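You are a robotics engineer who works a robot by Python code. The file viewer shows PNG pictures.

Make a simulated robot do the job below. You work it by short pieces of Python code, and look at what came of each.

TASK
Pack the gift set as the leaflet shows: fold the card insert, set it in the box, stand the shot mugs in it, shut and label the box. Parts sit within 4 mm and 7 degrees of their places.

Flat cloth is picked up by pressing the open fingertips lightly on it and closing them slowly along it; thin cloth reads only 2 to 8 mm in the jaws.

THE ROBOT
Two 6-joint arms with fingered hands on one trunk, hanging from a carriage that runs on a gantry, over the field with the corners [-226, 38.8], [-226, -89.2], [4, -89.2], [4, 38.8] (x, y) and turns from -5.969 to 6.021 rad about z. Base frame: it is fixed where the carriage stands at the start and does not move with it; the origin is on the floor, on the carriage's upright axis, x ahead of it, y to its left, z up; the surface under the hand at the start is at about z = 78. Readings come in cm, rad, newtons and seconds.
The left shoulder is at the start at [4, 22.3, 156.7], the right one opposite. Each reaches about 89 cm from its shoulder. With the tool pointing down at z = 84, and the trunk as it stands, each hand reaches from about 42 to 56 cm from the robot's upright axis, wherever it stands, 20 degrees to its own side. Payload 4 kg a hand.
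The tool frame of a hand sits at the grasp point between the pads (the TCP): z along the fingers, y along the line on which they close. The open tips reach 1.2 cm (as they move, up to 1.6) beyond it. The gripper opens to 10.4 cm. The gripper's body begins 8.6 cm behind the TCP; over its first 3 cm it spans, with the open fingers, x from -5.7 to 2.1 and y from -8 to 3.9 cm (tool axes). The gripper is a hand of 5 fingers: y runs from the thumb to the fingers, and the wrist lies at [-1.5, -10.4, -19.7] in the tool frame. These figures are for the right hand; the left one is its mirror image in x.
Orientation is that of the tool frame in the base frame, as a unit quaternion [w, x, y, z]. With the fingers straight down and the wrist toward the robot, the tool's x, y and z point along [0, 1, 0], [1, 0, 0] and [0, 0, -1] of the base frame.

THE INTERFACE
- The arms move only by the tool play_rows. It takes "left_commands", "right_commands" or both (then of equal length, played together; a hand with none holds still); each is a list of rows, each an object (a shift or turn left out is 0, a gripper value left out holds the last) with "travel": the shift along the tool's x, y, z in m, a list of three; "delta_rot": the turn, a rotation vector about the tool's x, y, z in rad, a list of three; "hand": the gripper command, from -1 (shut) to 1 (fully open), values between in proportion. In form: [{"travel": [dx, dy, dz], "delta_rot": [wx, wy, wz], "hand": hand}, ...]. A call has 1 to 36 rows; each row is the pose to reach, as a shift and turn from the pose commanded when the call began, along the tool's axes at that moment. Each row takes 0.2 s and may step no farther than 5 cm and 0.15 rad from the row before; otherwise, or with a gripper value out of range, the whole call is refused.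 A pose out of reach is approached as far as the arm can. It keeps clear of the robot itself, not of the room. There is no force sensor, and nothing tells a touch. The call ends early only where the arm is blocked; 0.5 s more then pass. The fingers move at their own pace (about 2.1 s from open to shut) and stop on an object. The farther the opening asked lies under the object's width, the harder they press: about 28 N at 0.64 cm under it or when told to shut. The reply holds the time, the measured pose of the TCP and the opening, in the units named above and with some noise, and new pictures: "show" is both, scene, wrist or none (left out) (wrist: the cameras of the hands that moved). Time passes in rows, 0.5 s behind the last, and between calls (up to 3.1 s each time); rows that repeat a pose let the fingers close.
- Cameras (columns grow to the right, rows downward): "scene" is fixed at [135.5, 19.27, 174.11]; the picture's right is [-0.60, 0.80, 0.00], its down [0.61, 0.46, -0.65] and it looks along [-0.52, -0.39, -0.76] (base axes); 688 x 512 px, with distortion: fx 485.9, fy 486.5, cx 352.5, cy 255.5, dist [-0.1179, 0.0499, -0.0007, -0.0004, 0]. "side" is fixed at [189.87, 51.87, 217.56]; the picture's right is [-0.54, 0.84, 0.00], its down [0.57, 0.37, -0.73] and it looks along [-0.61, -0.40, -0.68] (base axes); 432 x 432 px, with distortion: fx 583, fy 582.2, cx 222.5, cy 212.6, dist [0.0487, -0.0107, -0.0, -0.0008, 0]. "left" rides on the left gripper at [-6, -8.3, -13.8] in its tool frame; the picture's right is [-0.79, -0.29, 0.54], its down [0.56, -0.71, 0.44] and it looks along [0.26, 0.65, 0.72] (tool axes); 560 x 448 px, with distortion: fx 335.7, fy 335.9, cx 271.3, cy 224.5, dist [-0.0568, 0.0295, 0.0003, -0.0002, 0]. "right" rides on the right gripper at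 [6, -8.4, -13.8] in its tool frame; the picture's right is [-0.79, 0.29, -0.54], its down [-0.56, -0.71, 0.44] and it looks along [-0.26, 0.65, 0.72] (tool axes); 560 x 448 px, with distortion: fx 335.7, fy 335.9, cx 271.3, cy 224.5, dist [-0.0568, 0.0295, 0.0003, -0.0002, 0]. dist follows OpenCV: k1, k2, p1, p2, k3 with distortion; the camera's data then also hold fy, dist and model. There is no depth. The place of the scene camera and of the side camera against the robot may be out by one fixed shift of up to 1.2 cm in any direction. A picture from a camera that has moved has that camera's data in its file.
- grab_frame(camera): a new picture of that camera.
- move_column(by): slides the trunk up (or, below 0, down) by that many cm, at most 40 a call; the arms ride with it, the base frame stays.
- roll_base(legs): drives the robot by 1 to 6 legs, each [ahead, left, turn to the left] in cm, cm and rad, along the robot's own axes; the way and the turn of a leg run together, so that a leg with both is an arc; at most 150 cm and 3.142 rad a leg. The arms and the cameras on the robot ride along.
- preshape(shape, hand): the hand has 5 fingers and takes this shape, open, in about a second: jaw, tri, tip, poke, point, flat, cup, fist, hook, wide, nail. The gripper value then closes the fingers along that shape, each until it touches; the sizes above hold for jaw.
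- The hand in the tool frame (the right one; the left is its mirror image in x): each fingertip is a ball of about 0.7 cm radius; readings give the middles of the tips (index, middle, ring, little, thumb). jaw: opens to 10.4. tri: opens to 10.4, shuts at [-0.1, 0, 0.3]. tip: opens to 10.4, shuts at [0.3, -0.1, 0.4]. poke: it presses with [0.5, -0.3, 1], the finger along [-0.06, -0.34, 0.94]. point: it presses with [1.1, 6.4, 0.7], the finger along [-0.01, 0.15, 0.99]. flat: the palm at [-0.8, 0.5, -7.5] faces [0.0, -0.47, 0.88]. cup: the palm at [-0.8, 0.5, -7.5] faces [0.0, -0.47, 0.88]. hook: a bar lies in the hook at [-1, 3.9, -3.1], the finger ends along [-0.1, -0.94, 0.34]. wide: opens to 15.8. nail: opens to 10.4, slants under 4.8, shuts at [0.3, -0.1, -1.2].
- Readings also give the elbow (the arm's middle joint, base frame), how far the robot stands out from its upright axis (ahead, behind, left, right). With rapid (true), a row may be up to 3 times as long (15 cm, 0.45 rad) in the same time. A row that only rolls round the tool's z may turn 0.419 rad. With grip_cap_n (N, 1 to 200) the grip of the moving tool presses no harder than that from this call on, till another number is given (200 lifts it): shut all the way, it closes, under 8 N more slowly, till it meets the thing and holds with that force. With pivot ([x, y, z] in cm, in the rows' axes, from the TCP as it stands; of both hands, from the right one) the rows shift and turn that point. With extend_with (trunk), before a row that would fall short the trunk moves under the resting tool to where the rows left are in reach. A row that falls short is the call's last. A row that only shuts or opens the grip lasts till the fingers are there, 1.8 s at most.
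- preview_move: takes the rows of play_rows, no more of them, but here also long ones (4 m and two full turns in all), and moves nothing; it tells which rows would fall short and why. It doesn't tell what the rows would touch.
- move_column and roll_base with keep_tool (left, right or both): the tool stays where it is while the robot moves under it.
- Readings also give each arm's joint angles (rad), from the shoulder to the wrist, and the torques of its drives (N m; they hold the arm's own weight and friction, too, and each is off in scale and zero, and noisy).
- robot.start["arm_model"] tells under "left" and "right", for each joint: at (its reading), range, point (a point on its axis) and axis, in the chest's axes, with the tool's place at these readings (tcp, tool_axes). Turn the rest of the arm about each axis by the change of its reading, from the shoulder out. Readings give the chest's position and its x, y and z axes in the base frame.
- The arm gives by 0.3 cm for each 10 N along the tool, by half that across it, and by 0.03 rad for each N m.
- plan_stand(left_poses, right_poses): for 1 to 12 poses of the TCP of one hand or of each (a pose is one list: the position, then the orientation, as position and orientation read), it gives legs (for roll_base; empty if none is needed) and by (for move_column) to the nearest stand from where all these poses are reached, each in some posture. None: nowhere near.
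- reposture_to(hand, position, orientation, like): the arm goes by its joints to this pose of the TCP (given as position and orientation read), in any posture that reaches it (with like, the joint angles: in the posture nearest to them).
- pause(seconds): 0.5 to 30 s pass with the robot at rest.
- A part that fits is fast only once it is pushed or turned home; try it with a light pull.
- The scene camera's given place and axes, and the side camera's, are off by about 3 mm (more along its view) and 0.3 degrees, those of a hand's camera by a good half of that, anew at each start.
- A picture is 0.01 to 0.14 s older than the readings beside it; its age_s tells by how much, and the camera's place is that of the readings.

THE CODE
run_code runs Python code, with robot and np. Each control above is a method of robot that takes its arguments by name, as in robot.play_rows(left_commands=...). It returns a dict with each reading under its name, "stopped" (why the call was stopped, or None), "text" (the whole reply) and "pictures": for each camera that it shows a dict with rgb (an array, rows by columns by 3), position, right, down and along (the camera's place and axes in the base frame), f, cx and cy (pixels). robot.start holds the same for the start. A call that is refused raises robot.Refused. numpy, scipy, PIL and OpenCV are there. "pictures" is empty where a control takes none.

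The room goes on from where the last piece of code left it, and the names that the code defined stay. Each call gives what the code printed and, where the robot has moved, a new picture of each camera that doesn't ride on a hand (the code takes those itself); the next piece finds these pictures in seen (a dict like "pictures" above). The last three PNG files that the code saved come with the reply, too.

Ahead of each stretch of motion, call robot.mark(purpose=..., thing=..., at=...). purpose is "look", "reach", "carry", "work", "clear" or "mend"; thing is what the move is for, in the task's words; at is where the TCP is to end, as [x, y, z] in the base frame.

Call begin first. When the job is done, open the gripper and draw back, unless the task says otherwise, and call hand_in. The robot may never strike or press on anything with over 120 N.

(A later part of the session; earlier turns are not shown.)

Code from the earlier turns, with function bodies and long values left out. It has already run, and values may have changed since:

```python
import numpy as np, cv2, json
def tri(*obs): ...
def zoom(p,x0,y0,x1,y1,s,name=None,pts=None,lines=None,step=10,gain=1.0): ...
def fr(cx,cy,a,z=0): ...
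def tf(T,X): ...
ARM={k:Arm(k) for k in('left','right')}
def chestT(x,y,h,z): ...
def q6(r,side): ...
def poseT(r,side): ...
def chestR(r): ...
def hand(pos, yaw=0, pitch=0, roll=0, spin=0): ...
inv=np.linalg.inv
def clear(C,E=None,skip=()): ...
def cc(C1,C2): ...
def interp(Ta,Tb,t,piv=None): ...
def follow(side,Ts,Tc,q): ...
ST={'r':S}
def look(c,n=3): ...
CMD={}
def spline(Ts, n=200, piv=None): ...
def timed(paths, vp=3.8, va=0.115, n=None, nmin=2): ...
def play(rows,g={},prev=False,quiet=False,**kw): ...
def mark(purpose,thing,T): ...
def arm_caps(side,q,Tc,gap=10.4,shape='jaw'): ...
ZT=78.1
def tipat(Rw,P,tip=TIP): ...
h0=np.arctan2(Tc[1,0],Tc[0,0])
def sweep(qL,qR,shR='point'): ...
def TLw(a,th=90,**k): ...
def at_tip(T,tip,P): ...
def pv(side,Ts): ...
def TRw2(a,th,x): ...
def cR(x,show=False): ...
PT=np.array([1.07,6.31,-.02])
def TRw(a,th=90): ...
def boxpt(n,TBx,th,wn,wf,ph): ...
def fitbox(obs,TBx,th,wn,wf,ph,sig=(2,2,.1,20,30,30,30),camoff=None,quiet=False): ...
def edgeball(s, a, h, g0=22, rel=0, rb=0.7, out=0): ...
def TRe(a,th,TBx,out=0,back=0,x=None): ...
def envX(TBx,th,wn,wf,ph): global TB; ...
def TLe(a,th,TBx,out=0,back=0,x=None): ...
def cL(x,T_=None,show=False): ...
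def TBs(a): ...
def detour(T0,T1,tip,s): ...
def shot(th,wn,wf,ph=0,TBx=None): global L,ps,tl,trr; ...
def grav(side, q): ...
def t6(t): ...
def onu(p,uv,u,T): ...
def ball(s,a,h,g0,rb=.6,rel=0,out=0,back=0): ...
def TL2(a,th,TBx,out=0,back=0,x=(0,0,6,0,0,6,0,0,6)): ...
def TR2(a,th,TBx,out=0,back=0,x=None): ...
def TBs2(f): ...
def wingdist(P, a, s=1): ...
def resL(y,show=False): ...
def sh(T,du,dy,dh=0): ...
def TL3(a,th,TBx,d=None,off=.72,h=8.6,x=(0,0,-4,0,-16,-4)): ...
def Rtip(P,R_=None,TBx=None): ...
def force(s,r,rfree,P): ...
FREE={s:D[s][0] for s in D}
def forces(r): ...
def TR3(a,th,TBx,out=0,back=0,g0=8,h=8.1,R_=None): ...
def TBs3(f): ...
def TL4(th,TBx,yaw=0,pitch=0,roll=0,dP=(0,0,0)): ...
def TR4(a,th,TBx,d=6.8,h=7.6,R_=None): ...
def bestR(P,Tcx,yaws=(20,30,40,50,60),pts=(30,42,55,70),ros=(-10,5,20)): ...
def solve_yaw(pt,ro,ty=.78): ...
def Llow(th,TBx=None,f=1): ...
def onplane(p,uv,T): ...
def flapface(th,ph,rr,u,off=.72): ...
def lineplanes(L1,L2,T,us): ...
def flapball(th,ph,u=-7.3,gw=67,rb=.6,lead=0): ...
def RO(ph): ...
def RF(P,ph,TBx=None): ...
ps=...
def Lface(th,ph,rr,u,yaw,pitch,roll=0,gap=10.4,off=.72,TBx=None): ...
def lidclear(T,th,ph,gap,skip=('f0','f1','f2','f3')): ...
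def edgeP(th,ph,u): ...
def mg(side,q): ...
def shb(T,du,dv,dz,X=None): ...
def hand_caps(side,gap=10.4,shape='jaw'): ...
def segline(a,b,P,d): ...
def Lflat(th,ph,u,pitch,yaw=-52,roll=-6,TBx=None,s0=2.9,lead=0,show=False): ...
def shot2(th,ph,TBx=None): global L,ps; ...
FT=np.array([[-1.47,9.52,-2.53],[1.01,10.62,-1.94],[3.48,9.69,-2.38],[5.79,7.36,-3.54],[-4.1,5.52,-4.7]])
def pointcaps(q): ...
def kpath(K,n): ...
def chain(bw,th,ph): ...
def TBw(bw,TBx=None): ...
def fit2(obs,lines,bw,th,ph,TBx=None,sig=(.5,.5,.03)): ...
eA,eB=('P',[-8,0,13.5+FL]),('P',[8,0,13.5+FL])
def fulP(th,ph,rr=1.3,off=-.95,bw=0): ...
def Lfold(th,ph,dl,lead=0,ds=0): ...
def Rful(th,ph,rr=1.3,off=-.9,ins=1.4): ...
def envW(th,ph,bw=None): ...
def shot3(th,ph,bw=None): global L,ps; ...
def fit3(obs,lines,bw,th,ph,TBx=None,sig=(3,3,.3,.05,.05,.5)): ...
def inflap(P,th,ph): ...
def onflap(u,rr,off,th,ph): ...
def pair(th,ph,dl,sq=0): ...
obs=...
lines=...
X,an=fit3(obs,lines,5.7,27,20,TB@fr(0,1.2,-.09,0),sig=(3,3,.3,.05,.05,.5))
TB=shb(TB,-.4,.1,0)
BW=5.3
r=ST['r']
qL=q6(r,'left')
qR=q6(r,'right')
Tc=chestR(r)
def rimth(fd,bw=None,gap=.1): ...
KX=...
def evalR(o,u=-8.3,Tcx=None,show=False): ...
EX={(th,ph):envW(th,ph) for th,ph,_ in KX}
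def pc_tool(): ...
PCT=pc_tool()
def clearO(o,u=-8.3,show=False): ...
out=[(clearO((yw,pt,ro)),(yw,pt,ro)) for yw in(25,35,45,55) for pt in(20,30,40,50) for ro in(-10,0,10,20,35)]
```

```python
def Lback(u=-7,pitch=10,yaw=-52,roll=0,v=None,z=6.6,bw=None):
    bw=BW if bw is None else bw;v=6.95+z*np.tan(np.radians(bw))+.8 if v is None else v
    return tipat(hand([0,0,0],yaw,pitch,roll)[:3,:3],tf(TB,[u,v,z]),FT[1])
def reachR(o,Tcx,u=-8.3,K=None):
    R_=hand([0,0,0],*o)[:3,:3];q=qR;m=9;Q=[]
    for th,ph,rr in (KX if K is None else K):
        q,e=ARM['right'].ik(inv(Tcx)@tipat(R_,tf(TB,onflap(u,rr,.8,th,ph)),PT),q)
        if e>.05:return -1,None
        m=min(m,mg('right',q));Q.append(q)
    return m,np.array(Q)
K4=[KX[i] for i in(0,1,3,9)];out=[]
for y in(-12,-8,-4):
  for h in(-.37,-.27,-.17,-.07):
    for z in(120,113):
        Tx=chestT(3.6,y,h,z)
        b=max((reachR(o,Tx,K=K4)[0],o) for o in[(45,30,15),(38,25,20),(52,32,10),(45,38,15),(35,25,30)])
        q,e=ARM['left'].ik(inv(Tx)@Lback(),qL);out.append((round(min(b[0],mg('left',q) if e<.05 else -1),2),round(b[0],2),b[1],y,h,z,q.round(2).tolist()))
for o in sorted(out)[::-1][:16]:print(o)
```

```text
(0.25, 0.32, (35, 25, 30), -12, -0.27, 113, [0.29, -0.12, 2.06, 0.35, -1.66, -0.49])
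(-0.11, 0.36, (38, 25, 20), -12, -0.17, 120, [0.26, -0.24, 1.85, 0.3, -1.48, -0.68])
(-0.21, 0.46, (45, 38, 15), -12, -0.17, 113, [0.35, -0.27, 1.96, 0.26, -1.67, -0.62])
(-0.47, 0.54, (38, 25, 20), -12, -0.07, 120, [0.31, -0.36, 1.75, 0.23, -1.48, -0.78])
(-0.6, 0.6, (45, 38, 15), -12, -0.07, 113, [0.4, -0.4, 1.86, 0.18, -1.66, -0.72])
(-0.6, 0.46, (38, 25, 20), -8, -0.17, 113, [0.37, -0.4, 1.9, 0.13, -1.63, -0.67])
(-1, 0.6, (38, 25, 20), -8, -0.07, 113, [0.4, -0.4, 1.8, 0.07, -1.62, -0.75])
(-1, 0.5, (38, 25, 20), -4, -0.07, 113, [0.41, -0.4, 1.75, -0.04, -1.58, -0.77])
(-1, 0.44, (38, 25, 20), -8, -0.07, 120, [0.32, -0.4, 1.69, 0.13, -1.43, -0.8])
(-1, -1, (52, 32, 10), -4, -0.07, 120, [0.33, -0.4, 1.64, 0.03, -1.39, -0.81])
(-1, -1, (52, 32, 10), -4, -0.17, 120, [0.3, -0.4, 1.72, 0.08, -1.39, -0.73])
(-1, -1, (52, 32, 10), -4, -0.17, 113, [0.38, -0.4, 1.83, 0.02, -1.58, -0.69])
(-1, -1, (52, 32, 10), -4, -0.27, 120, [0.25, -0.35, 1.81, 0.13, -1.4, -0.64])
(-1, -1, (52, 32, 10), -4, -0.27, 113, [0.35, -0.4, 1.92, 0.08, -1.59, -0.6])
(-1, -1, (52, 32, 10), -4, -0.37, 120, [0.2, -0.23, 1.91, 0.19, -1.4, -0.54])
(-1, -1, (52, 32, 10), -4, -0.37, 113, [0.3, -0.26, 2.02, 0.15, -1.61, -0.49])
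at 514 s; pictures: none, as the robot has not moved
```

```python
out=[]
for y in(-15,-12):
  for h in(-.27,-.21,-.15):
    for z in(120,116):
        Tx=chestT(3.6,y,h,z)
        b=max((round(reachR(o,Tx,K=K4)[0],2),o) for o in[(45,30,15),(38,25,20),(45,38,15),(40,30,22)])
        ll=[]
        for yw in(-52,-65,-78):
            for pt in(0,15):
                for ro in(-15,0):
                    q,e=ARM['left'].ik(inv(Tx)@Lback(-6,pt,yw,ro),np.array([.3,-.1,1.9,.3,-1.5,-.6]))
                    if e<.05:ll.append((round(mg('left',q),2),(yw,pt,ro),q.round(2).tolist()))
        print(y,h,z,b,max(ll))
```

```text
-15 -0.27 120 (-1, (45, 38, 15)) (0.62, (-65, 15, 0), [0.23, 0.22, 1.83, 0.86, -1.37, -0.71])
-15 -0.27 116 (0.23, (40, 30, 22)) (0.56, (-65, 15, 0), [0.27, 0.24, 1.91, 0.86, -1.44, -0.62])
-15 -0.21 120 (0.34, (38, 25, 20)) (0.52, (-65, 15, 0), [0.29, 0.12, 1.77, 0.8, -1.42, -0.77])
-15 -0.21 116 (0.36, (40, 30, 22)) (0.5, (-65, 15, 0), [0.32, 0.13, 1.85, 0.81, -1.5, -0.69])
-15 -0.15 120 (0.42, (40, 30, 22)) (0.46, (-65, 15, -15), [0.41, 0.09, 1.6, 0.93, -1.55, -0.66])
-15 -0.15 116 (0.45, (45, 38, 15)) (0.43, (-65, 15, 0), [0.37, 0.03, 1.79, 0.75, -1.55, -0.76])
-12 -0.27 120 (-1, (45, 38, 15)) (0.54, (-65, 15, -15), [0.32, 0.18, 1.72, 0.96, -1.47, -0.56])
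-12 -0.27 116 (-1, (45, 38, 15)) (0.53, (-65, 15, 0), [0.29, 0.13, 1.89, 0.76, -1.48, -0.64])
-12 -0.21 120 (-1, (45, 38, 15)) (0.49, (-65, 15, -15), [0.37, 0.09, 1.65, 0.9, -1.51, -0.61])
-12 -0.21 116 (0.39, (38, 25, 20)) (0.43, (-65, 15, 0), [0.34, 0.03, 1.83, 0.71, -1.52, -0.71])
-12 -0.15 120 (0.41, (38, 25, 20)) (0.43, (-78, 15, 0), [0.5, 0.03, 1.47, 0.86, -1.56, -1.04])
-12 -0.15 116 (0.48, (40, 30, 22)) (0.38, (-65, 15, -15), [0.45, 0.01, 1.67, 0.85, -1.62, -0.58])
at 514 s; pictures: none, as the robot has not moved
```

```python
P=tf(TB,onflap(-8.3,6.0,.8,24,9));print(bestR(P,Tc,yaws=(35,40,45,50,55),pts=(30,38,46,54),ros=(5,15,25))[:10])
for du in(0,3,4.5,6):
    q,e=ARM['left'].ik(inv(Tc)@shb(CMD['left'],du,0,0),qL);print(du,round(e,2),q.round(2))
for y,h in[(-12,-.15),(-14,-.16)]:
  Tx=chestT(3.6,y,h,119.9)
  for o in[(42,30,18),(40,28,20),(45,34,15)]:
    m,Q=reachR(o,Tx);print(y,h,o,round(m,2),clearO(o),None if Q is None else (Q.min(0).round(2),Q.max(0).round(2)))
print(list(envW(24,9).keys()))
```

```text
[(np.float64(0.32), 40, 46, 25), (np.float64(0.31), 40, 46, 15), (np.float64(0.31), 40, 46, 5), (np.float64(0.3), 40, 54, 25), (np.float64(0.3), 35, 54, 5), (np.float64(0.29), 40, 38, 15), (np.float64(0.29), 35, 54, 15), (np.float64(0.27), 35, 54, 25), (np.float64(0.25), 35, 46, 25), (np.float64(0.24), 40, 38, 5)]
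0 0.01 [ 1.06 -0.13  0.77  0.22 -1.25 -0.47]
3 0.0 [ 1.16 -0.08  0.57  0.28 -1.16 -0.52]
4.5 0.02 [ 1.25 -0.06  0.38  0.32 -1.07 -0.57]
6 0.73 [ 1.52 -0.04  0.03  0.4  -0.82 -0.7 ]
-12 -0.15 (42, 30, 18) -1 (0.7, 'f0', 'flap', 26) None
-12 -0.15 (40, 28, 20) 0.34 (0.7, 'f0', 'flap', 26) (array([ 0.69,  0.08,  0.56,  1.05, -1.29, -1.04]), array([ 0.98,  0.14,  1.18,  1.21, -1.14, -0.66]))
-12 -0.15 (45, 34, 15) -1 (0.7, 'f0', 'flap', 26) None
-14 -0.16 (42, 30, 18) 0.33 (0.7, 'f0', 'flap', 26) (array([ 0.69,  0.03,  0.54,  1.04, -1.27, -1.1 ]), array([ 0.98,  0.1 ,  1.17,  1.23, -1.12, -0.71]))
-14 -0.16 (40, 28, 20) 0.39 (0.7, 'f0', 'flap', 26) (array([ 0.69,  0.02,  0.64,  1.  , -1.28, -0.98]), array([ 0.94,  0.09,  1.2 ,  1.17, -1.13, -0.64]))
-14 -0.16 (45, 34, 15) -1 (0.7, 'f0', 'flap', 26) None
['table', 'counter', 'roll', 'front', 'back', 'wallN', 'wallF', 'printer', 'tiki', 'tiki2', 'leaflet', 'leaflet2', 'lid', 'flap', 'wingN0', 'wingN1', 'wingN2', 'wingF0', 'wingF1', 'wingF2', 'post', 'post2', 'mugs']
at 514 s; pictures: none, as the robot has not moved
```

```python
RO1=hand([0,0,0],40,46,15)[:3,:3];R0=CMD['right'];p0=tf(inv(TB),tf(R0,PT));print(p0)
def Rw(P,o):return tipat(hand([0,0,0],*o)[:3,:3],tf(TB,P),PT)
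Rh=Rw(onflap(-8.3,5.8,1.9,24,9),(40,46,15))
keys=[R0,Rw(p0+[-.2,-.2,-1.3],(36,61,5)),Rw(p0+[-2.9,-1.0,-1.2],(37,58,7)),Rw(onflap(-13.3,4.2,.8,24,9),(38,53,10)),Rw(onflap(-11.8,5.2,2.3,24,9),(39,49,13)),Rh]
PR=spline(keys,120,PT);Ln=shb(CMD['left'],3,0,0)
PL=[interp(CMD['left'],Ln,np.clip((t-.2)/.55,0,1)) for t in np.linspace(0,1,120)]
QR=follow('right',PR,Tc,qR);QL=follow('left',PL,Tc,qL);E=envW(24,9)
for i in range(0,120,9):
    C=pointcaps(QR[i]);print(i,tf(inv(TB),tf(PR[i],PT)).round(1),QR[i].round(2),clear(C,E)[:2],cc(C,arm_caps('left',QL[i],Tc,10.4,'flat')))
```

```text
[-10.01  -7.56  14.82]
0 [-10.   -7.6  14.8] [ 0.74 -0.08  0.83  1.71 -0.94 -1.61] [(-0.5, 'f0', 'flap'), (2.4, 'f0', 'lid')] (3.9, 'f0', 'th')
9 [-10.1  -7.7  13.7] [ 0.76 -0.07  0.76  1.73 -0.95 -1.65] [(-0.2, 'f0', 'flap'), (2.2, 'f0', 'lid')] (4.3, 'f0', 'th')
18 [-10.6  -7.9  13.5] [ 0.75 -0.07  0.79  1.71 -0.95 -1.62] [(0.2, 'f0', 'flap'), (2.5, 'f0', 'lid')] (4.6, 'f0', 'th')
27 [-11.6  -8.3  13.5] [ 0.72 -0.05  0.85  1.67 -0.96 -1.55] [(0.6, 'f0', 'flap'), (2.8, 'f0', 'lid')] (5.3, 'f0', 'th')
36 [-12.6  -8.5  13.6] [ 0.7  -0.04  0.91  1.64 -0.98 -1.48] [(1.5, 'f0', 'flap'), (3.3, 'f0', 'lid')] (6.4, 'f0', 'th')
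45 [-13.   -8.6  13.7] [ 0.69 -0.04  0.95  1.59 -0.98 -1.41] [(1.8, 'f0', 'flap'), (3.5, 'f0', 'lid')] (7.1, 'f0', 'th')
54 [-13.2  -8.5  14.4] [ 0.67 -0.04  1.02  1.51 -1.   -1.3 ] [(1.8, 'f0', 'flap'), (3.6, 'f0', 'lid')] (7.5, 'f0', 'th')
63 [-13.3  -8.5  15.3] [ 0.67 -0.05  1.09  1.43 -1.02 -1.19] [(1.9, 'f0', 'flap'), (3.9, 'f0', 'lid')] (7.9, 'f0', 'th')
72 [-13.1  -8.6  16.2] [ 0.68 -0.05  1.11  1.37 -1.04 -1.11] [(2.0, 'f0', 'flap'), (4.2, 'f0', 'lid')] (8.1, 'f0', 'th')
81 [-12.4  -8.9  17. ] [ 0.71 -0.06  1.1   1.32 -1.06 -1.05] [(1.9, 'f0', 'flap'), (4.7, 'f0', 'lid')] (7.8, 'f0', 'th')
90 [-11.6  -9.2  17.3] [ 0.75 -0.07  1.05  1.3  -1.07 -1.03] [(1.6, 'f0', 'flap'), (5.0, 'f0', 'lid')] (7.3, 'f0', 'th')
99 [-10.7  -9.4  17.3] [ 0.8  -0.08  0.98  1.29 -1.07 -1.03] [(1.4, 'f0', 'flap'), (5.2, 'f0', 'lid')] (6.4, 'f0', 'th')
108 [-9.7 -9.6 17.2] [ 0.85 -0.09  0.9   1.29 -1.07 -1.05] [(1.3, 'f0', 'flap'), (5.1, 'th', 'lid')] (5.4, 'f0', 'th')
117 [-8.6 -9.7 17.1] [ 0.91 -0.1   0.79  1.3  -1.06 -1.09] [(1.1, 'f0', 'flap'), (4.8, 'th', 'lid')] (4.2, 'f0', 'th')
at 514 s; pictures: none, as the robot has not moved
```

```python
keys[1]=Rw(p0+[-.1,-.2,-1.6],(36,61,5));keys[2]=Rw(p0+[-2.9,-1.0,-1.6],(37,58,7))
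PR=spline(keys,120,PT);ts=np.linspace(0,1,120)
rows=timed({'left':PL,'right':PR},1.3,.07);print(len(rows['left']))
mark('mend','box flap',Rh)
r=play(rows)
FREE['right']=(q6(r,'right'),r['right_joint torques'])
shot3(24,9)
```

```text
13
t 518.2 stopped None base [3.5, -11.78, -0.369] chest [3.67, -12.1, 119.9]
left [80.57, -24.6, 89.3] [0.003, 0.948, 0.319, -0.001] gap 9.62 q [ 1.14 -0.09  0.6   0.28 -1.17 -0.52]
right [72.0, -35.85, 90.53] [0.056, 0.432, 0.805, 0.402] gap 0.0 q [ 0.9  -0.1   0.8   1.3  -1.05 -1.09]
left meas-cmd [-0.06  0.04  0.11] [-0.02 -0.22  0.22]
right meas-cmd [-0.19  0.05  0.04] [-0.02 -0.11 -0.09]
left tips [[-0.6, -15.6, 13.8], [1.8, -16.6, 13.2], [4.3, -15.8, 13.7], [6.7, -13.5, 14.8], [-3.3, -11.7, 16.0]] right [-8.43 -9.55 17.12]
[[-1.45, 9.61, -2.5], [1.01, 10.62, -1.94], [3.52, 9.85, -2.43], [5.88, 7.49, -3.63], [-4.11, 5.74, -4.72]] [1.15, 6.3, -0.01]
left dt [-0.79 -0.46  0.03  0.14 -0.07  0.06] F on thing (box axes) [-0.3 -0.9 -0.8]
right dt [0. 0. 0. 0. 0. 0.] F on thing (box axes) [0. 0. 0.]
at 518 s; pictures: scene, side, a.png, b.png, c.png
```

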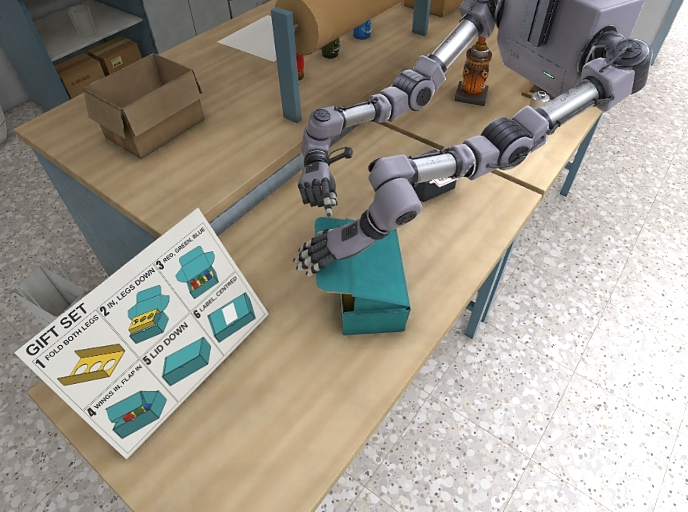

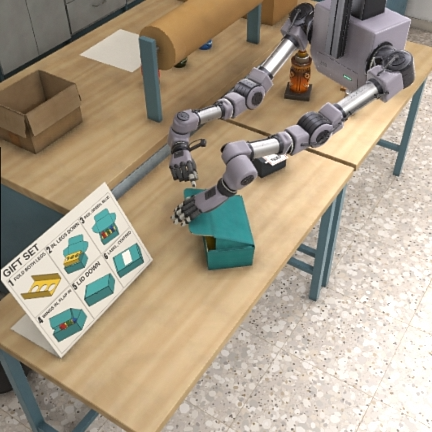

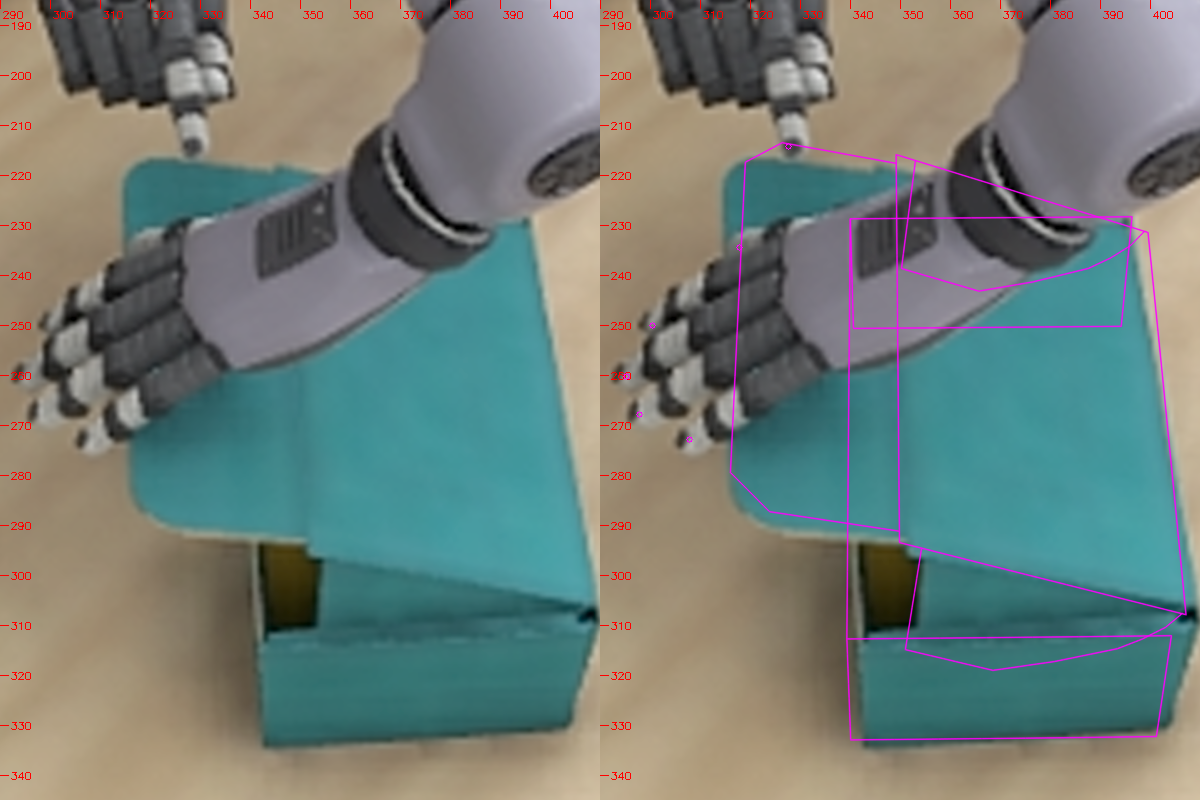

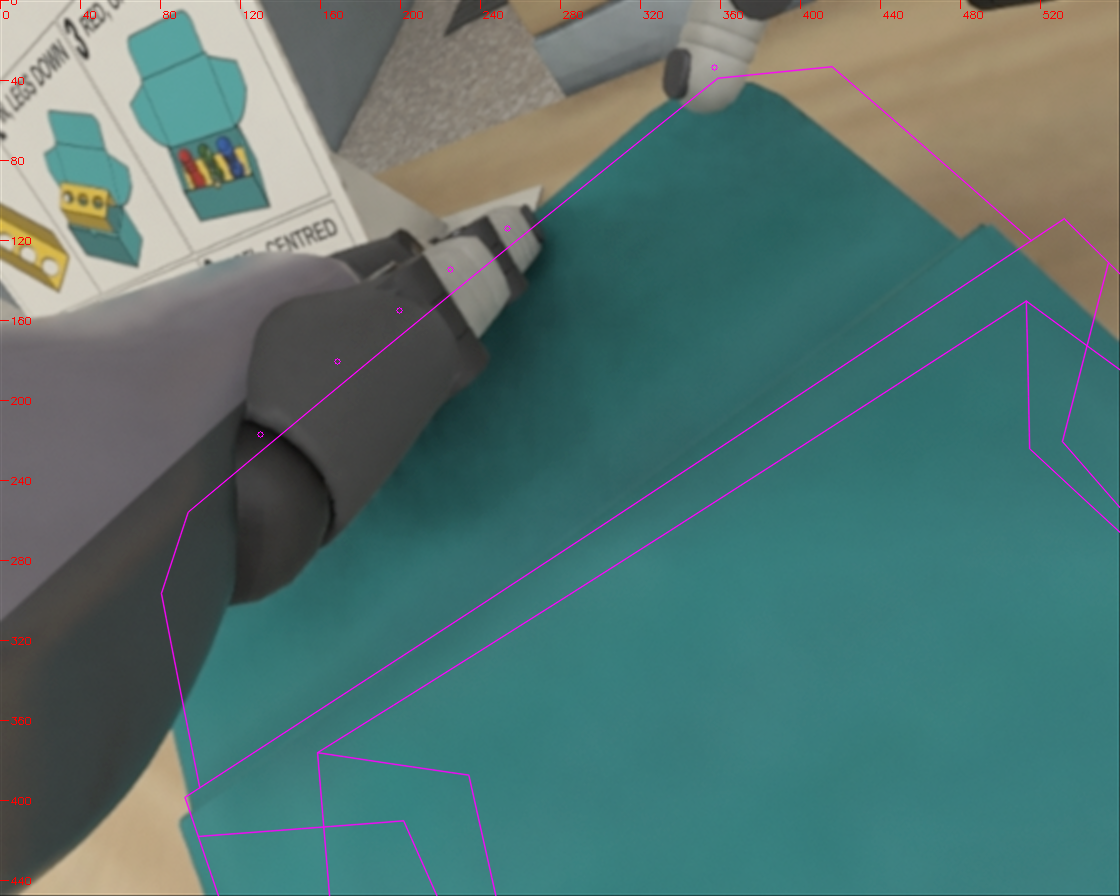

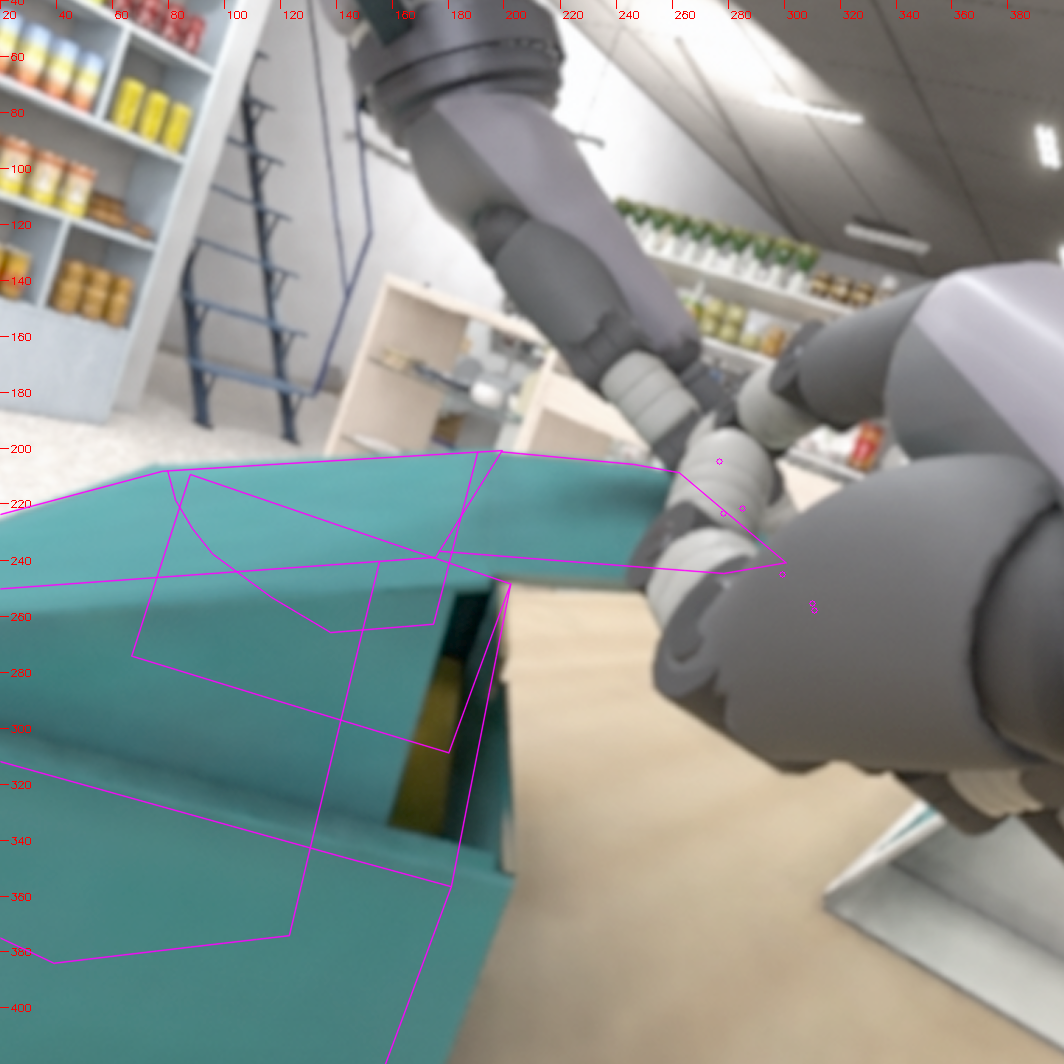

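```python
zoom(ps[0],305,205,420,340,7.5,'a.png',step=5,gain=1.3)
p=look('right',4);zoom(p,120,190,270,400,5.5,'b.png',step=10,gain=1.9)
zoom(ps[3],60,0,560,448,2.3,'c.png',step=20,gain=1.5)
```

```text
at 518 s; pictures: a.png, b.png, c.png
```

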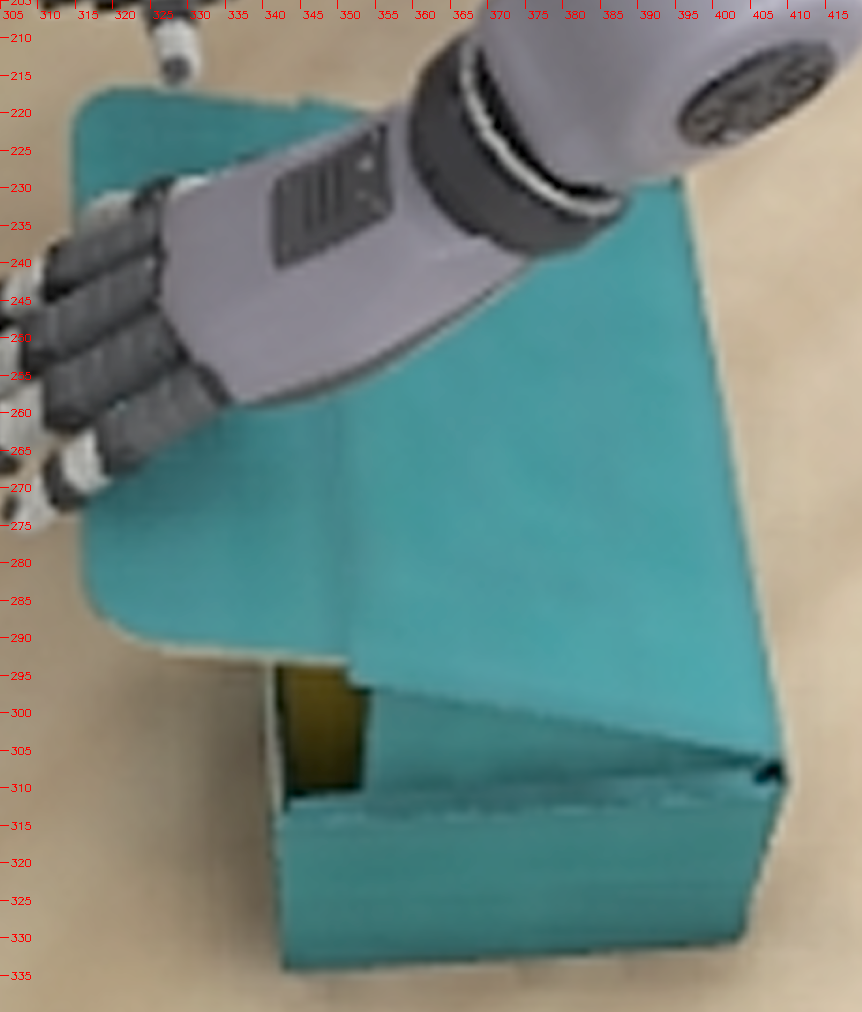

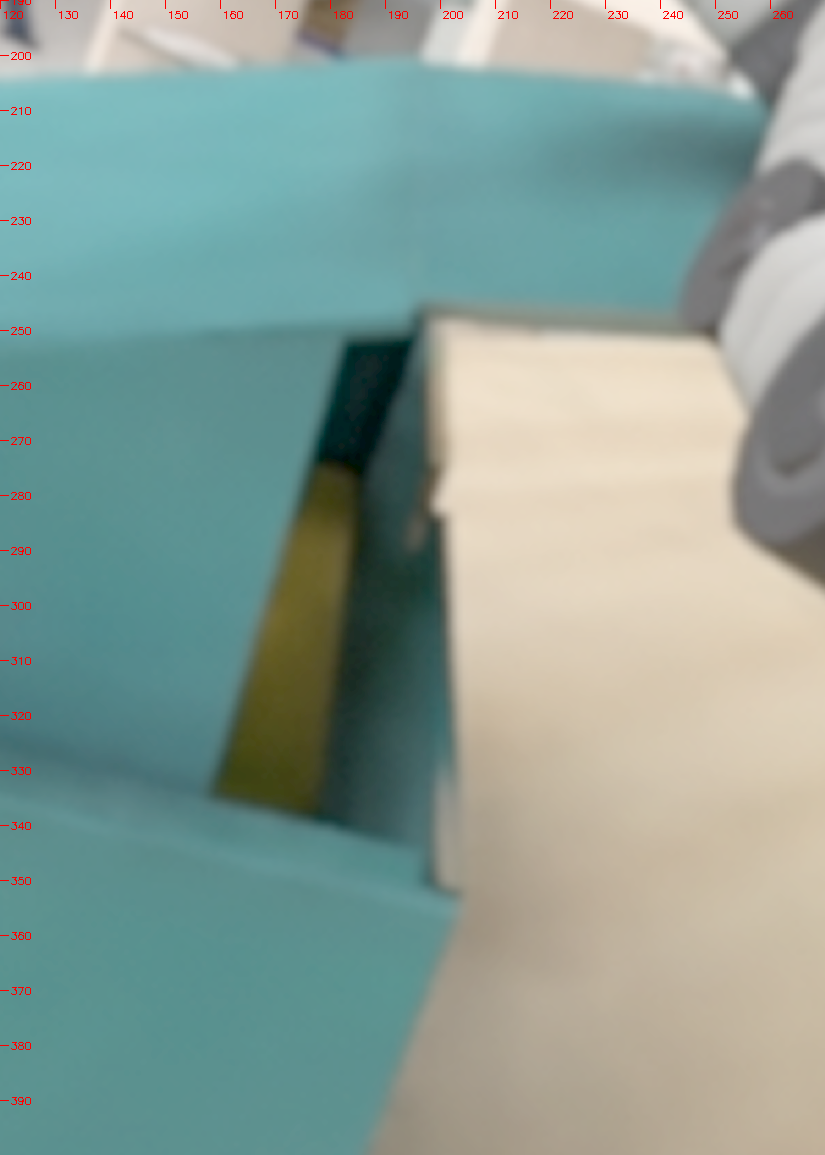

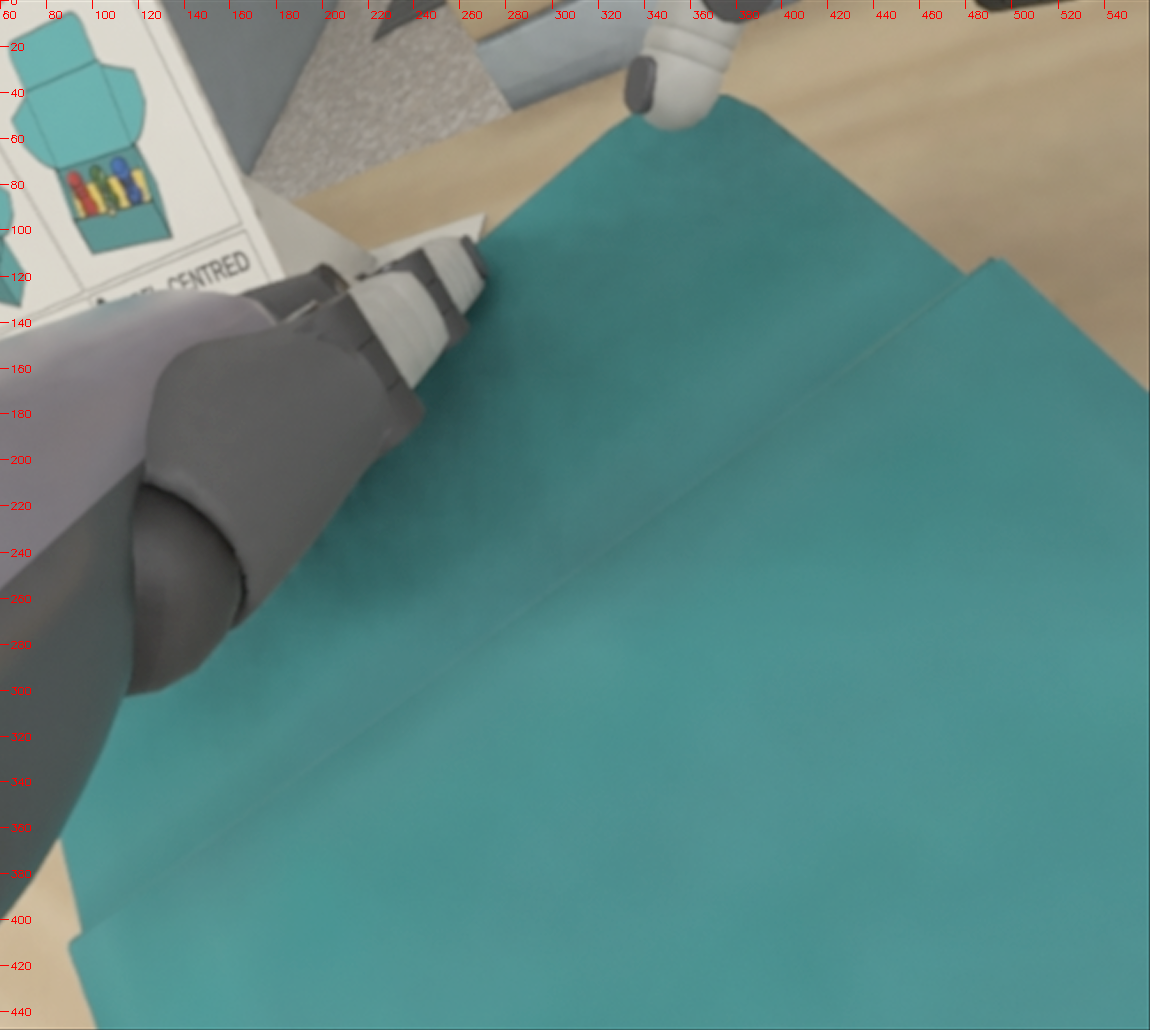

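```python
obs=[(ps[0],('B',[12.35,-6.95,0]),(342.6,334.5)),(ps[0],('B',[12.35,6.95,0]),(404.2,330.5)),(ps[0],('B',[12.35,-6.95,8.23]),(341.7,314.5)),(ps[0],('L',[12.35,0,0]),(410.2,308.7)),(ps[0],('L',[-12.35,0,0]),(396,228)),
(ps[0],('L',[11.28,0,13.5]),(351.6,295.8)),(ps[0],('L',[-11.28,0,13.5]),(344.7,217.8)),
(ps[2],('B',[-12.35,-6.95,8.23]),(204.7,353.5)),(ps[2],('L',[-11.28,0,13.5]),(195,249.5)),(ps[3],('L',[-11.28,0,13.5]),(493,111.5)),(ps[3],('L',[11.28,0,13.5]),(89,410))]
lines=[(ps[0],('P',[10.7,0,13.5]),('P',[10.7,0,19]),(327,291.5)),(ps[0],eA,eB,(315.7,278)),(ps[0],eA,eB,(314.6,226)),(ps[3],eA,eB,(300,77.5)),(ps[3],('P',[-10.7,0,13.5]),('P',[-10.7,0,19]),(408,60.5)),(ps[2],('P',[-10.7,0,13.5]),('P',[-10.7,0,19]),(240,249)),
(ps[2],('B',[-12.35,-6.95,8.23]),('B',[-12.35,6.95,8.23]),(121,331)),(ps[2],('L',[-11.28,0,13.5]),('L',[-11.28,0,0]),(121,252.5)),(ps[2],('B',[-12.35,-6.95,8.23]),('B',[-12.35,-6.95,0]),(187,398))]
X,an=fit3(obs,lines,5.3,22,9,TB@fr(.8,0,.04,0),sig=(2,2,.1,.001,.001,.01))
TB=fr(X[0,3],X[1,3],np.arctan2(X[1,0],X[0,0]),ZT);BW,TH0,PH0=an
r=ST['r'];qL=q6(r,'left');qR=q6(r,'right');Tc=chestR(r)
print('right tip',inflap(tf(inv(TB),tf(poseT(r,'right'),PT)),TH0,PH0),inflap(tf(inv(TB),tf(CMD['right'],PT)),TH0,PH0),'thumb',inflap(tf(inv(TB),tf(poseT(r,'left'),FT[4])),TH0,PH0))
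tp=tri([ps[0],ps[3]],[(328.5,213),(354.5,37)]) if False else None
```

```text
res [-0.4  0.3 -1.8  0.4  0.1  0.  -0.   3.  -1.4 -2.   0.3  0.1  0.3  0.6 -0.6 -0.4  0.6 -0.6  0.1 -0.9  0.5  0.1 -0.6  1.2  0.1  0.2  0.9  0.   1.2
  0.5 -0.2] 
d [-0.59 -0.3 ] [ 1.3  0.  -0. ] bw,th,ph [ 6.  22.2  7.4] chain [[7.76, 8.22], [-4.73, 13.33], [-11.84, 15.2]] 
corner z NF NB FF FB [-0.  0.  0.  0.] from start [-3.18  2.74] 41.1
right tip [-9.21  4.85  2.63] [-9.1   4.99  2.55] thumb [-4.16  6.61  0.96]
at 518 s; pictures: none, as the robot has not moved
```

```python
Rt=Rw(onflap(-8.3,6.1,.65,20.5,7.4),(40,38,17));Ra=Rw(onflap(-8.4,6.0,1.0,22.2,7.4),(40,39,16.5))
PRs=spline([CMD['right'],Ra,Rt],41,PT);PR=[PRs[i] for i in(7,17,27,34,39,40,40,40,40,40)]
Lu=shb(CMD['left'],1.5,6,6);PLs=spline([CMD['left'],shb(CMD['left'],0,.8,2.5),Lu],41);PL=[PLs[i] for i in(0,0,0,0,2,8,18,28,36,40)]
QR=follow('right',PR,Tc,qR);QL=follow('left',PL,Tc,qL);print(QR[-1],QL[-1],QL[:,2].min())
E=envW(20.5,7.4);q=QR[-1];h0=np.arctan2(Tc[1,0],Tc[0,0])
for t in np.linspace(0,1,6):
    Tx=chestT(3.6-.2*t,-12.1-3*t,h0+(-.16-h0)*t,119.9);q,e=ARM['right'].ik(inv(Tx)@Rt,q);CL=arm_caps('left',QL[-1],Tx,10.4,'flat');CR=arm_caps('right',q,Tx,0,'tip')
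    print(round(e,2),q.round(2),clear(CL,E)[0],clear([c for c in CR if c[3] in('upper','elbow','fore','wristA','wristB')],E)[0],cc(CL,CR))
```

```text
Traceback (most recent call last):
  File "code367", line 5, in <module>
    QR=follow('right',PR,Tc,qR);QL=follow('left',PL,Tc,qL);print(QR[-1],QL[-1],QL[:,2].min())
                                                                 ~~^^^^
TypeError: 'NoneType' object is not subscriptable
at 518 s; pictures: none, as the robot has not moved
```

```python
print(QR is None,QL is None)
for T in PL:
    q,e=ARM['left'].ik(inv(Tc)@T,qL);print(round(e,2),q.round(2))
for T in PR:
    q,e=ARM['right'].ik(inv(Tc)@T,qR);print(round(e,2),q.round(2))
```

```text
True False
0.01 [ 1.16 -0.08  0.57  0.28 -1.16 -0.52]
0.01 [ 1.16 -0.08  0.57  0.28 -1.16 -0.52]
0.01 [ 1.16 -0.08  0.57  0.28 -1.16 -0.52]
0.01 [ 1.16 -0.08  0.57  0.28 -1.16 -0.52]
0.0 [ 1.15 -0.08  0.6   0.28 -1.18 -0.52]
0.0 [ 1.13 -0.08  0.68  0.27 -1.24 -0.5 ]
0.0 [ 1.09 -0.08  0.81  0.27 -1.33 -0.48]
0.0 [ 1.05 -0.06  0.95  0.28 -1.43 -0.47]
0.0 [ 1.01 -0.04  1.06  0.3  -1.5  -0.46]
0.0 [ 0.99 -0.02  1.11  0.31 -1.53 -0.46]
0.0 [ 0.96 -0.1   0.72  1.28 -1.06 -1.09]
0.02 [ 1.03 -0.1   0.6   1.26 -1.07 -1.11]
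0.19 [ 1.08 -0.1   0.51  1.26 -1.06 -1.13]
0.6 [ 1.38 -0.08  0.03  1.44 -0.99 -1.45]
0.89 [ 1.39 -0.08  0.03  1.44 -0.97 -1.47]
0.96 [ 1.38 -0.08  0.03  1.43 -0.98 -1.45]
0.96 [ 1.38 -0.08  0.03  1.43 -0.98 -1.45]
0.96 [ 1.38 -0.08  0.03  1.43 -0.98 -1.45]
0.96 [ 1.38 -0.08  0.03  1.43 -0.98 -1.45]
0.96 [ 1.38 -0.08  0.03  1.43 -0.98 -1.45]
at 518 s; pictures: none, as the robot has not moved
```

```python
for rr in(4.8,5.5,6.1):print(rr,bestR(tf(TB,onflap(-8.5,rr,.65,20.5,7.4)),Tc,yaws=(28,32,36,40),pts=(34,40,46),ros=(8,16,24))[:5])
EX={(th,ph):envW(th,ph) for th,ph,_ in KX}
for y,h in[(-15,-.16),(-15,-.1),(-17,-.1),(-13,-.1)]:
  Tx=chestT(3.5,y,h,119.9)
  for o in[(44,30,18),(42,28,20),(46,34,15)]:
    m,Q=reachR(o,Tx);print(y,h,o,round(m,2),clearO(o)[0],None if Q is None else (Q.min(0).round(2)[1:3]))
  ll=[]
  for yw in(-52,-65,-78):
    for pt in(5,15,25):
      for ro in(-15,0):
        q,e=ARM['left'].ik(inv(Tx)@Lback(-7,pt,yw,ro),np.array([.3,-.1,1.9,.3,-1.5,-.6]))
        if e<.05:ll.append((round(mg('left',q),2),(yw,pt,ro),q.round(2).tolist()))
  print('   left',sorted(ll)[::-1][:3])
```

```text
4.8 [(np.float64(0.27), 40, 40, 8), (np.float64(0.27), 36, 46, 24), (np.float64(0.26), 36, 46, 16), (np.float64(0.25), 36, 40, 24), (np.float64(0.24), 36, 46, 8)]
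5.5 [(np.float64(0.3), 36, 46, 24), (np.float64(0.29), 36, 46, 16), (np.float64(0.28), 36, 40, 24), (np.float64(0.27), 36, 46, 8), (np.float64(0.25), 36, 40, 16)]
6.1 [(np.float64(0.31), 36, 46, 16), (np.float64(0.3), 36, 46, 8), (np.float64(0.28), 36, 46, 24), (np.float64(0.28), 36, 40, 16), (np.float64(0.24), 36, 40, 8)]
-15 -0.16 (44, 30, 18) -1 0.7 None
-15 -0.16 (42, 28, 20) -1 0.7 None
-15 -0.16 (46, 34, 15) -1 0.6 None
   left [(0.53, (-78, 25, 0), [0.43, 0.13, 1.45, 1.12, -1.43, -1.12]), (0.5, (-65, 25, -15), [0.31, 0.1, 1.62, 1.06, -1.36, -0.73]), (0.48, (-78, 25, -15), [0.49, 0.15, 1.35, 1.2, -1.52, -0.94])]
-15 -0.1 (44, 30, 18) -1 0.7 None
-15 -0.1 (42, 28, 20) 0.32 0.7 [0.08 0.54]
-15 -0.1 (46, 34, 15) -1 0.6 None
   left [(0.46, (-78, 25, 0), [0.49, 0.05, 1.38, 1.07, -1.46, -1.17]), (0.45, (-78, 25, -15), [0.55, 0.07, 1.27, 1.14, -1.55, -0.99]), (0.42, (-65, 25, -15), [0.36, 0.02, 1.56, 1.01, -1.4, -0.78])]
-17 -0.1 (44, 30, 18) 0.34 0.7 [0.05 0.56]
-17 -0.1 (42, 28, 20) 0.39 0.7 [0.04 0.66]
-17 -0.1 (46, 34, 15) -1 0.6 None
   left [(0.5, (-78, 25, 0), [0.48, 0.1, 1.38, 1.11, -1.46, -1.18]), (0.48, (-65, 25, -15), [0.35, 0.07, 1.57, 1.06, -1.4, -0.78]), (0.44, (-65, 25, 0), [0.31, 0.04, 1.64, 0.94, -1.32, -0.97])]
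-13 -0.1 (44, 30, 18) -1 0.7 None
-13 -0.1 (42, 28, 20) -1 0.7 None
-13 -0.1 (46, 34, 15) -1 0.6 None
   left [(0.43, (-78, 25, -15), [0.55, 0.03, 1.26, 1.1, -1.54, -0.98]), (0.41, (-78, 25, 0), [0.49, 0.01, 1.37, 1.02, -1.45, -1.17]), (0.37, (-65, 25, -15), [0.37, -0.03, 1.55, 0.95, -1.4, -0.78])]
at 518 s; pictures: none, as the robot has not moved
```

```python
YS,HS=-18.5,-.05;Tx=chestT(3.4,YS,HS,119.9)
for o in[(44,30,18),(42,28,20),(46,34,15)]:
    m,Q=reachR(o,Tx);print(o,round(m,2),None if Q is None else (Q.min(0).round(2),Q.max(0).round(2)))
for o in[(25,-78,0),(20,-70,-10),(25,-70,-10)]:
    q,e=ARM['left'].ik(inv(Tx)@Lback(-7,*o),np.array([.3,-.1,1.9,.3,-1.5,-.6]));print(o,round(e,2),q.round(2),clear(arm_caps('left',q,Tx,10.4,'flat'),envW(20,7)))
Rt=Rw(onflap(-8.4,6.0,.65,20.5,7.4),(36,45,16));Ra=Rw(onflap(-8.5,5.9,1.0,22.2,7.4),(37,45,16))
PRs=spline([CMD['right'],Ra,Rt],41,PT);PR=[PRs[i] for i in(7,17,27,34,39,40,40,40,40,40)]
QR=follow('right',PR,Tc,qR);print(QR[-1],QR[:,2].min())
E=envW(20.5,7.4);q=QR[-1]
for t in np.linspace(0,1,6):
    Tx=chestT(3.6-.2*t,-12.1+(YS+12.1)*t,h0:=-.369+(HS+.369)*t,119.9);q,e=ARM['right'].ik(inv(Tx)@Rt,q);CL=arm_caps('left',QL[-1],Tx,10.4,'flat');CR=arm_caps('right',q,Tx,0,'tip')
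    print(round(e,2),q.round(2),clear(CL,E)[0],clear([c for c in CR if c[3] in('upper','elbow','fore','wristA','wristB')],E)[0],cc(CL,CR),tf(inv(TB),tf(Tx@ARM['left'].fk(QL[-1]),FT[1])).round(1))
```

```text
(44, 30, 18) 0.48 (array([ 0.63,  0.08,  0.79,  1.05, -1.24, -0.96]), array([ 0.85,  0.15,  1.27,  1.21, -1.11, -0.64]))
(42, 28, 20) 0.48 (array([ 0.63,  0.07,  0.84,  1.  , -1.26, -0.87]), array([ 0.83,  0.14,  1.29,  1.16, -1.12, -0.56]))
(46, 34, 15) 0.44 (array([ 0.62,  0.1 ,  0.74,  1.12, -1.2 , -1.1 ]), array([ 0.85,  0.16,  1.25,  1.3 , -1.08, -0.74]))
(25, -78, 0) 0.0 [ 0.53  0.07  1.31  1.1  -1.49 -1.22] [(0.4, 'f2', 'back'), (0.8, 'f2', 'lid'), (4.0, 'f1', 'wallN')]
(20, -70, -10) 0.0 [ 0.48  0.04  1.45  0.98 -1.54 -0.91] [(0.7, 'f1', 'back'), (0.9, 'f1', 'lid'), (3.6, 'f0', 'wallN')]
(25, -70, -10) 0.0 [ 0.45  0.06  1.43  1.08 -1.46 -0.96] [(0.7, 'f1', 'back'), (0.9, 'f1', 'lid'), (3.6, 'f0', 'wallN')]
[ 0.99 -0.1   0.58  1.35 -0.96 -1.2 ] 0.5763529502065317
0.0 [ 1.   -0.1   0.56  1.36 -0.96 -1.21] (3.8, 'f1', 'flap') (9.9, 'wristB', 'counter') (12.0, 'th', 'f0') [  2.  -10.3  19. ]
0.0 [ 0.85 -0.07  0.85  1.27 -0.96 -1.04] (4.4, 'f1', 'flap') (9.7, 'elbow', 'printer') (15.2, 'th', 'f0') [ 5.2 -7.9 19. ]
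0.01 [ 0.76 -0.03  1.01  1.23 -0.95 -0.94] (5.0, 'f1', 'flap') (8.0, 'elbow', 'printer') (18.4, 'th', 'f0') [ 8.1 -5.1 19. ]
0.0 [ 0.68  0.02  1.14  1.21 -0.93 -0.86] (5.8, 'f1', 'flap') (7.1, 'elbow', 'printer') (21.7, 'th', 'f0') [10.8 -2.2 19. ]
0.0 [ 0.61  0.06  1.25  1.19 -0.9  -0.78] (7.1, 'f1', 'lid') (6.9, 'elbow', 'printer') (24.9, 'th', 'f0') [13.2  1.  19. ]
0.0 [ 0.55  0.11  1.35  1.18 -0.87 -0.71] (8.9, 'f0', 'lid') (7.3, 'elbow', 'printer') (28.2, 'th', 'f0') [15.4  4.4 19. ]
at 518 s; pictures: none, as the robot has not moved
```

```python
LO=(22,-68,-8)
Lh=shb(Lback(-7,*LO),0,2.5,1.0)
L0=CMD['left'];k1=shb(L0,0,1.2,2.6);k2=shb(interp(L0,Lh,.42,FT[1]),0,0,6.2);k3=shb(interp(L0,Lh,.8,FT[1]),0,1,5)
PLd=spline([L0,k1,k2,k3,Lh],120,FT[1]);QL=follow('left',PLd,Tc,qL);CR=pointcaps(QR[-1])
for i in range(0,120,9):
    C=arm_caps('left',QL[i],Tc,10.4,'flat');print(i,tf(inv(TB),tf(PLd[i],FT[1])).round(1),QL[i].round(2),clear(C,E)[:2],cc(C,CR))
q,ql=QR[-1],QL[-1]
for t in np.linspace(0,1,5):
    Tx=chestT(3.6-.2*t,-12.1+(YS+12.1)*t,-.369+(HS+.369)*t,119.9);ql,e=ARM['left'].ik(inv(Tx)@Lh,ql);print(round(e,2),ql.round(2),clear(arm_caps('left',ql,Tx,10.4,'flat'),E))
```

```text
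0 [  0.6 -16.4  13. ] [ 1.16 -0.08  0.57  0.28 -1.16 -0.52] [(0.4, 'f3', 'flap'), (4.8, 'th', 'lid')] (2.9, 'th', 'f0')
9 [  0.6 -15.4  15.5] [ 1.11 -0.08  0.75  0.27 -1.29 -0.49] [(1.7, 'f3', 'flap'), (6.5, 'th', 'lid')] (4.0, 'th', 'f0')
18 [  0.2 -13.7  16.1] [ 1.02 -0.07  0.93  0.29 -1.38 -0.48] [(1.4, 'f0', 'flap'), (6.0, 'th', 'lid')] (4.7, 'th', 'f0')
27 [ -0.6 -11.1  16.6] [ 0.92 -0.04  1.15  0.35 -1.47 -0.48] [(1.3, 'f1', 'flap'), (5.2, 'f3', 'lid')] (4.5, 'f0', 'f0')
36 [-1.6 -8.3 16.8] [ 0.81 -0.01  1.34  0.44 -1.53 -0.47] [(2.2, 'f1', 'flap'), (4.1, 'f0', 'lid')] (5.0, 'f0', 'f0')
45 [-2.5 -5.5 17. ] [ 0.71  0.04  1.5   0.53 -1.56 -0.46] [(2.9, 'f1', 'flap'), (3.2, 'f1', 'lid')] (6.6, 'f0', 'f0')
54 [-3.1 -3.  16.8] [ 0.63  0.08  1.62  0.61 -1.57 -0.44] [(3.5, 'f1', 'flap'), (3.5, 'f1', 'lid')] (8.0, 'f1', 'f0')
63 [-3.8 -0.4 16.4] [ 0.54  0.14  1.73  0.7  -1.56 -0.43] [(3.9, 'f1', 'lid'), (4.8, 'f1', 'flap')] (9.8, 'f1', 'f0')
72 [-4.4  2.2 15.6] [ 0.45  0.2   1.81  0.79 -1.52 -0.42] [(4.1, 'f1', 'lid'), (6.7, 'f1', 'flap')] (11.9, 'f1', 'f0')
81 [-4.9  4.5 14.7] [ 0.37  0.26  1.88  0.87 -1.47 -0.41] [(4.1, 'f1', 'lid'), (5.8, 'f3', 'back')] (14.0, 'f1', 'f0')
90 [-5.5  6.5 13.7] [ 0.29  0.31  1.92  0.95 -1.41 -0.42] [(3.8, 'f2', 'lid'), (4.5, 'f2', 'back')] (15.8, 'f1', 'th')
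99 [-6.   8.1 12.3] [ 0.22  0.36  1.94  1.01 -1.33 -0.45] [(3.0, 'f2', 'lid'), (3.4, 'f2', 'back')] (17.3, 'f1', 'th')
108 [-6.5  9.5 10.4] [ 0.15  0.39  1.94  1.07 -1.26 -0.51] [(1.9, 'f2', 'lid'), (2.6, 'f1', 'back')] (18.8, 'f1', 'th')
117 [-6.9 10.7  8.1] [ 0.1   0.41  1.91  1.13 -1.19 -0.58] [(2.2, 'f1', 'lid'), (3.0, 'f1', 'back')] (20.3, 'f1', 'th')
0.0 [ 0.09  0.41  1.9   1.14 -1.18 -0.6 ] [(2.5, 'f1', 'lid'), (3.2, 'f1', 'back'), (5.2, 'f1', 'wallN')]
0.0 [ 0.17  0.32  1.84  1.12 -1.28 -0.67] [(2.5, 'f1', 'lid'), (3.2, 'f1', 'back'), (5.2, 'f1', 'wallN')]
0.0 [ 0.24  0.24  1.77  1.09 -1.37 -0.74] [(2.5, 'f1', 'lid'), (3.2, 'f1', 'back'), (5.2, 'f1', 'wallN')]
0.0 [ 0.31  0.16  1.69  1.06 -1.44 -0.81] [(2.5, 'f1', 'lid'), (3.2, 'f1', 'back'), (5.2, 'f1', 'wallN')]
0.0 [ 0.38  0.09  1.6   1.03 -1.5  -0.88] [(2.5, 'f1', 'lid'), (3.2, 'f1', 'back'), (5.2, 'f1', 'wallN')]
at 518 s; pictures: none, as the robot has not moved
```

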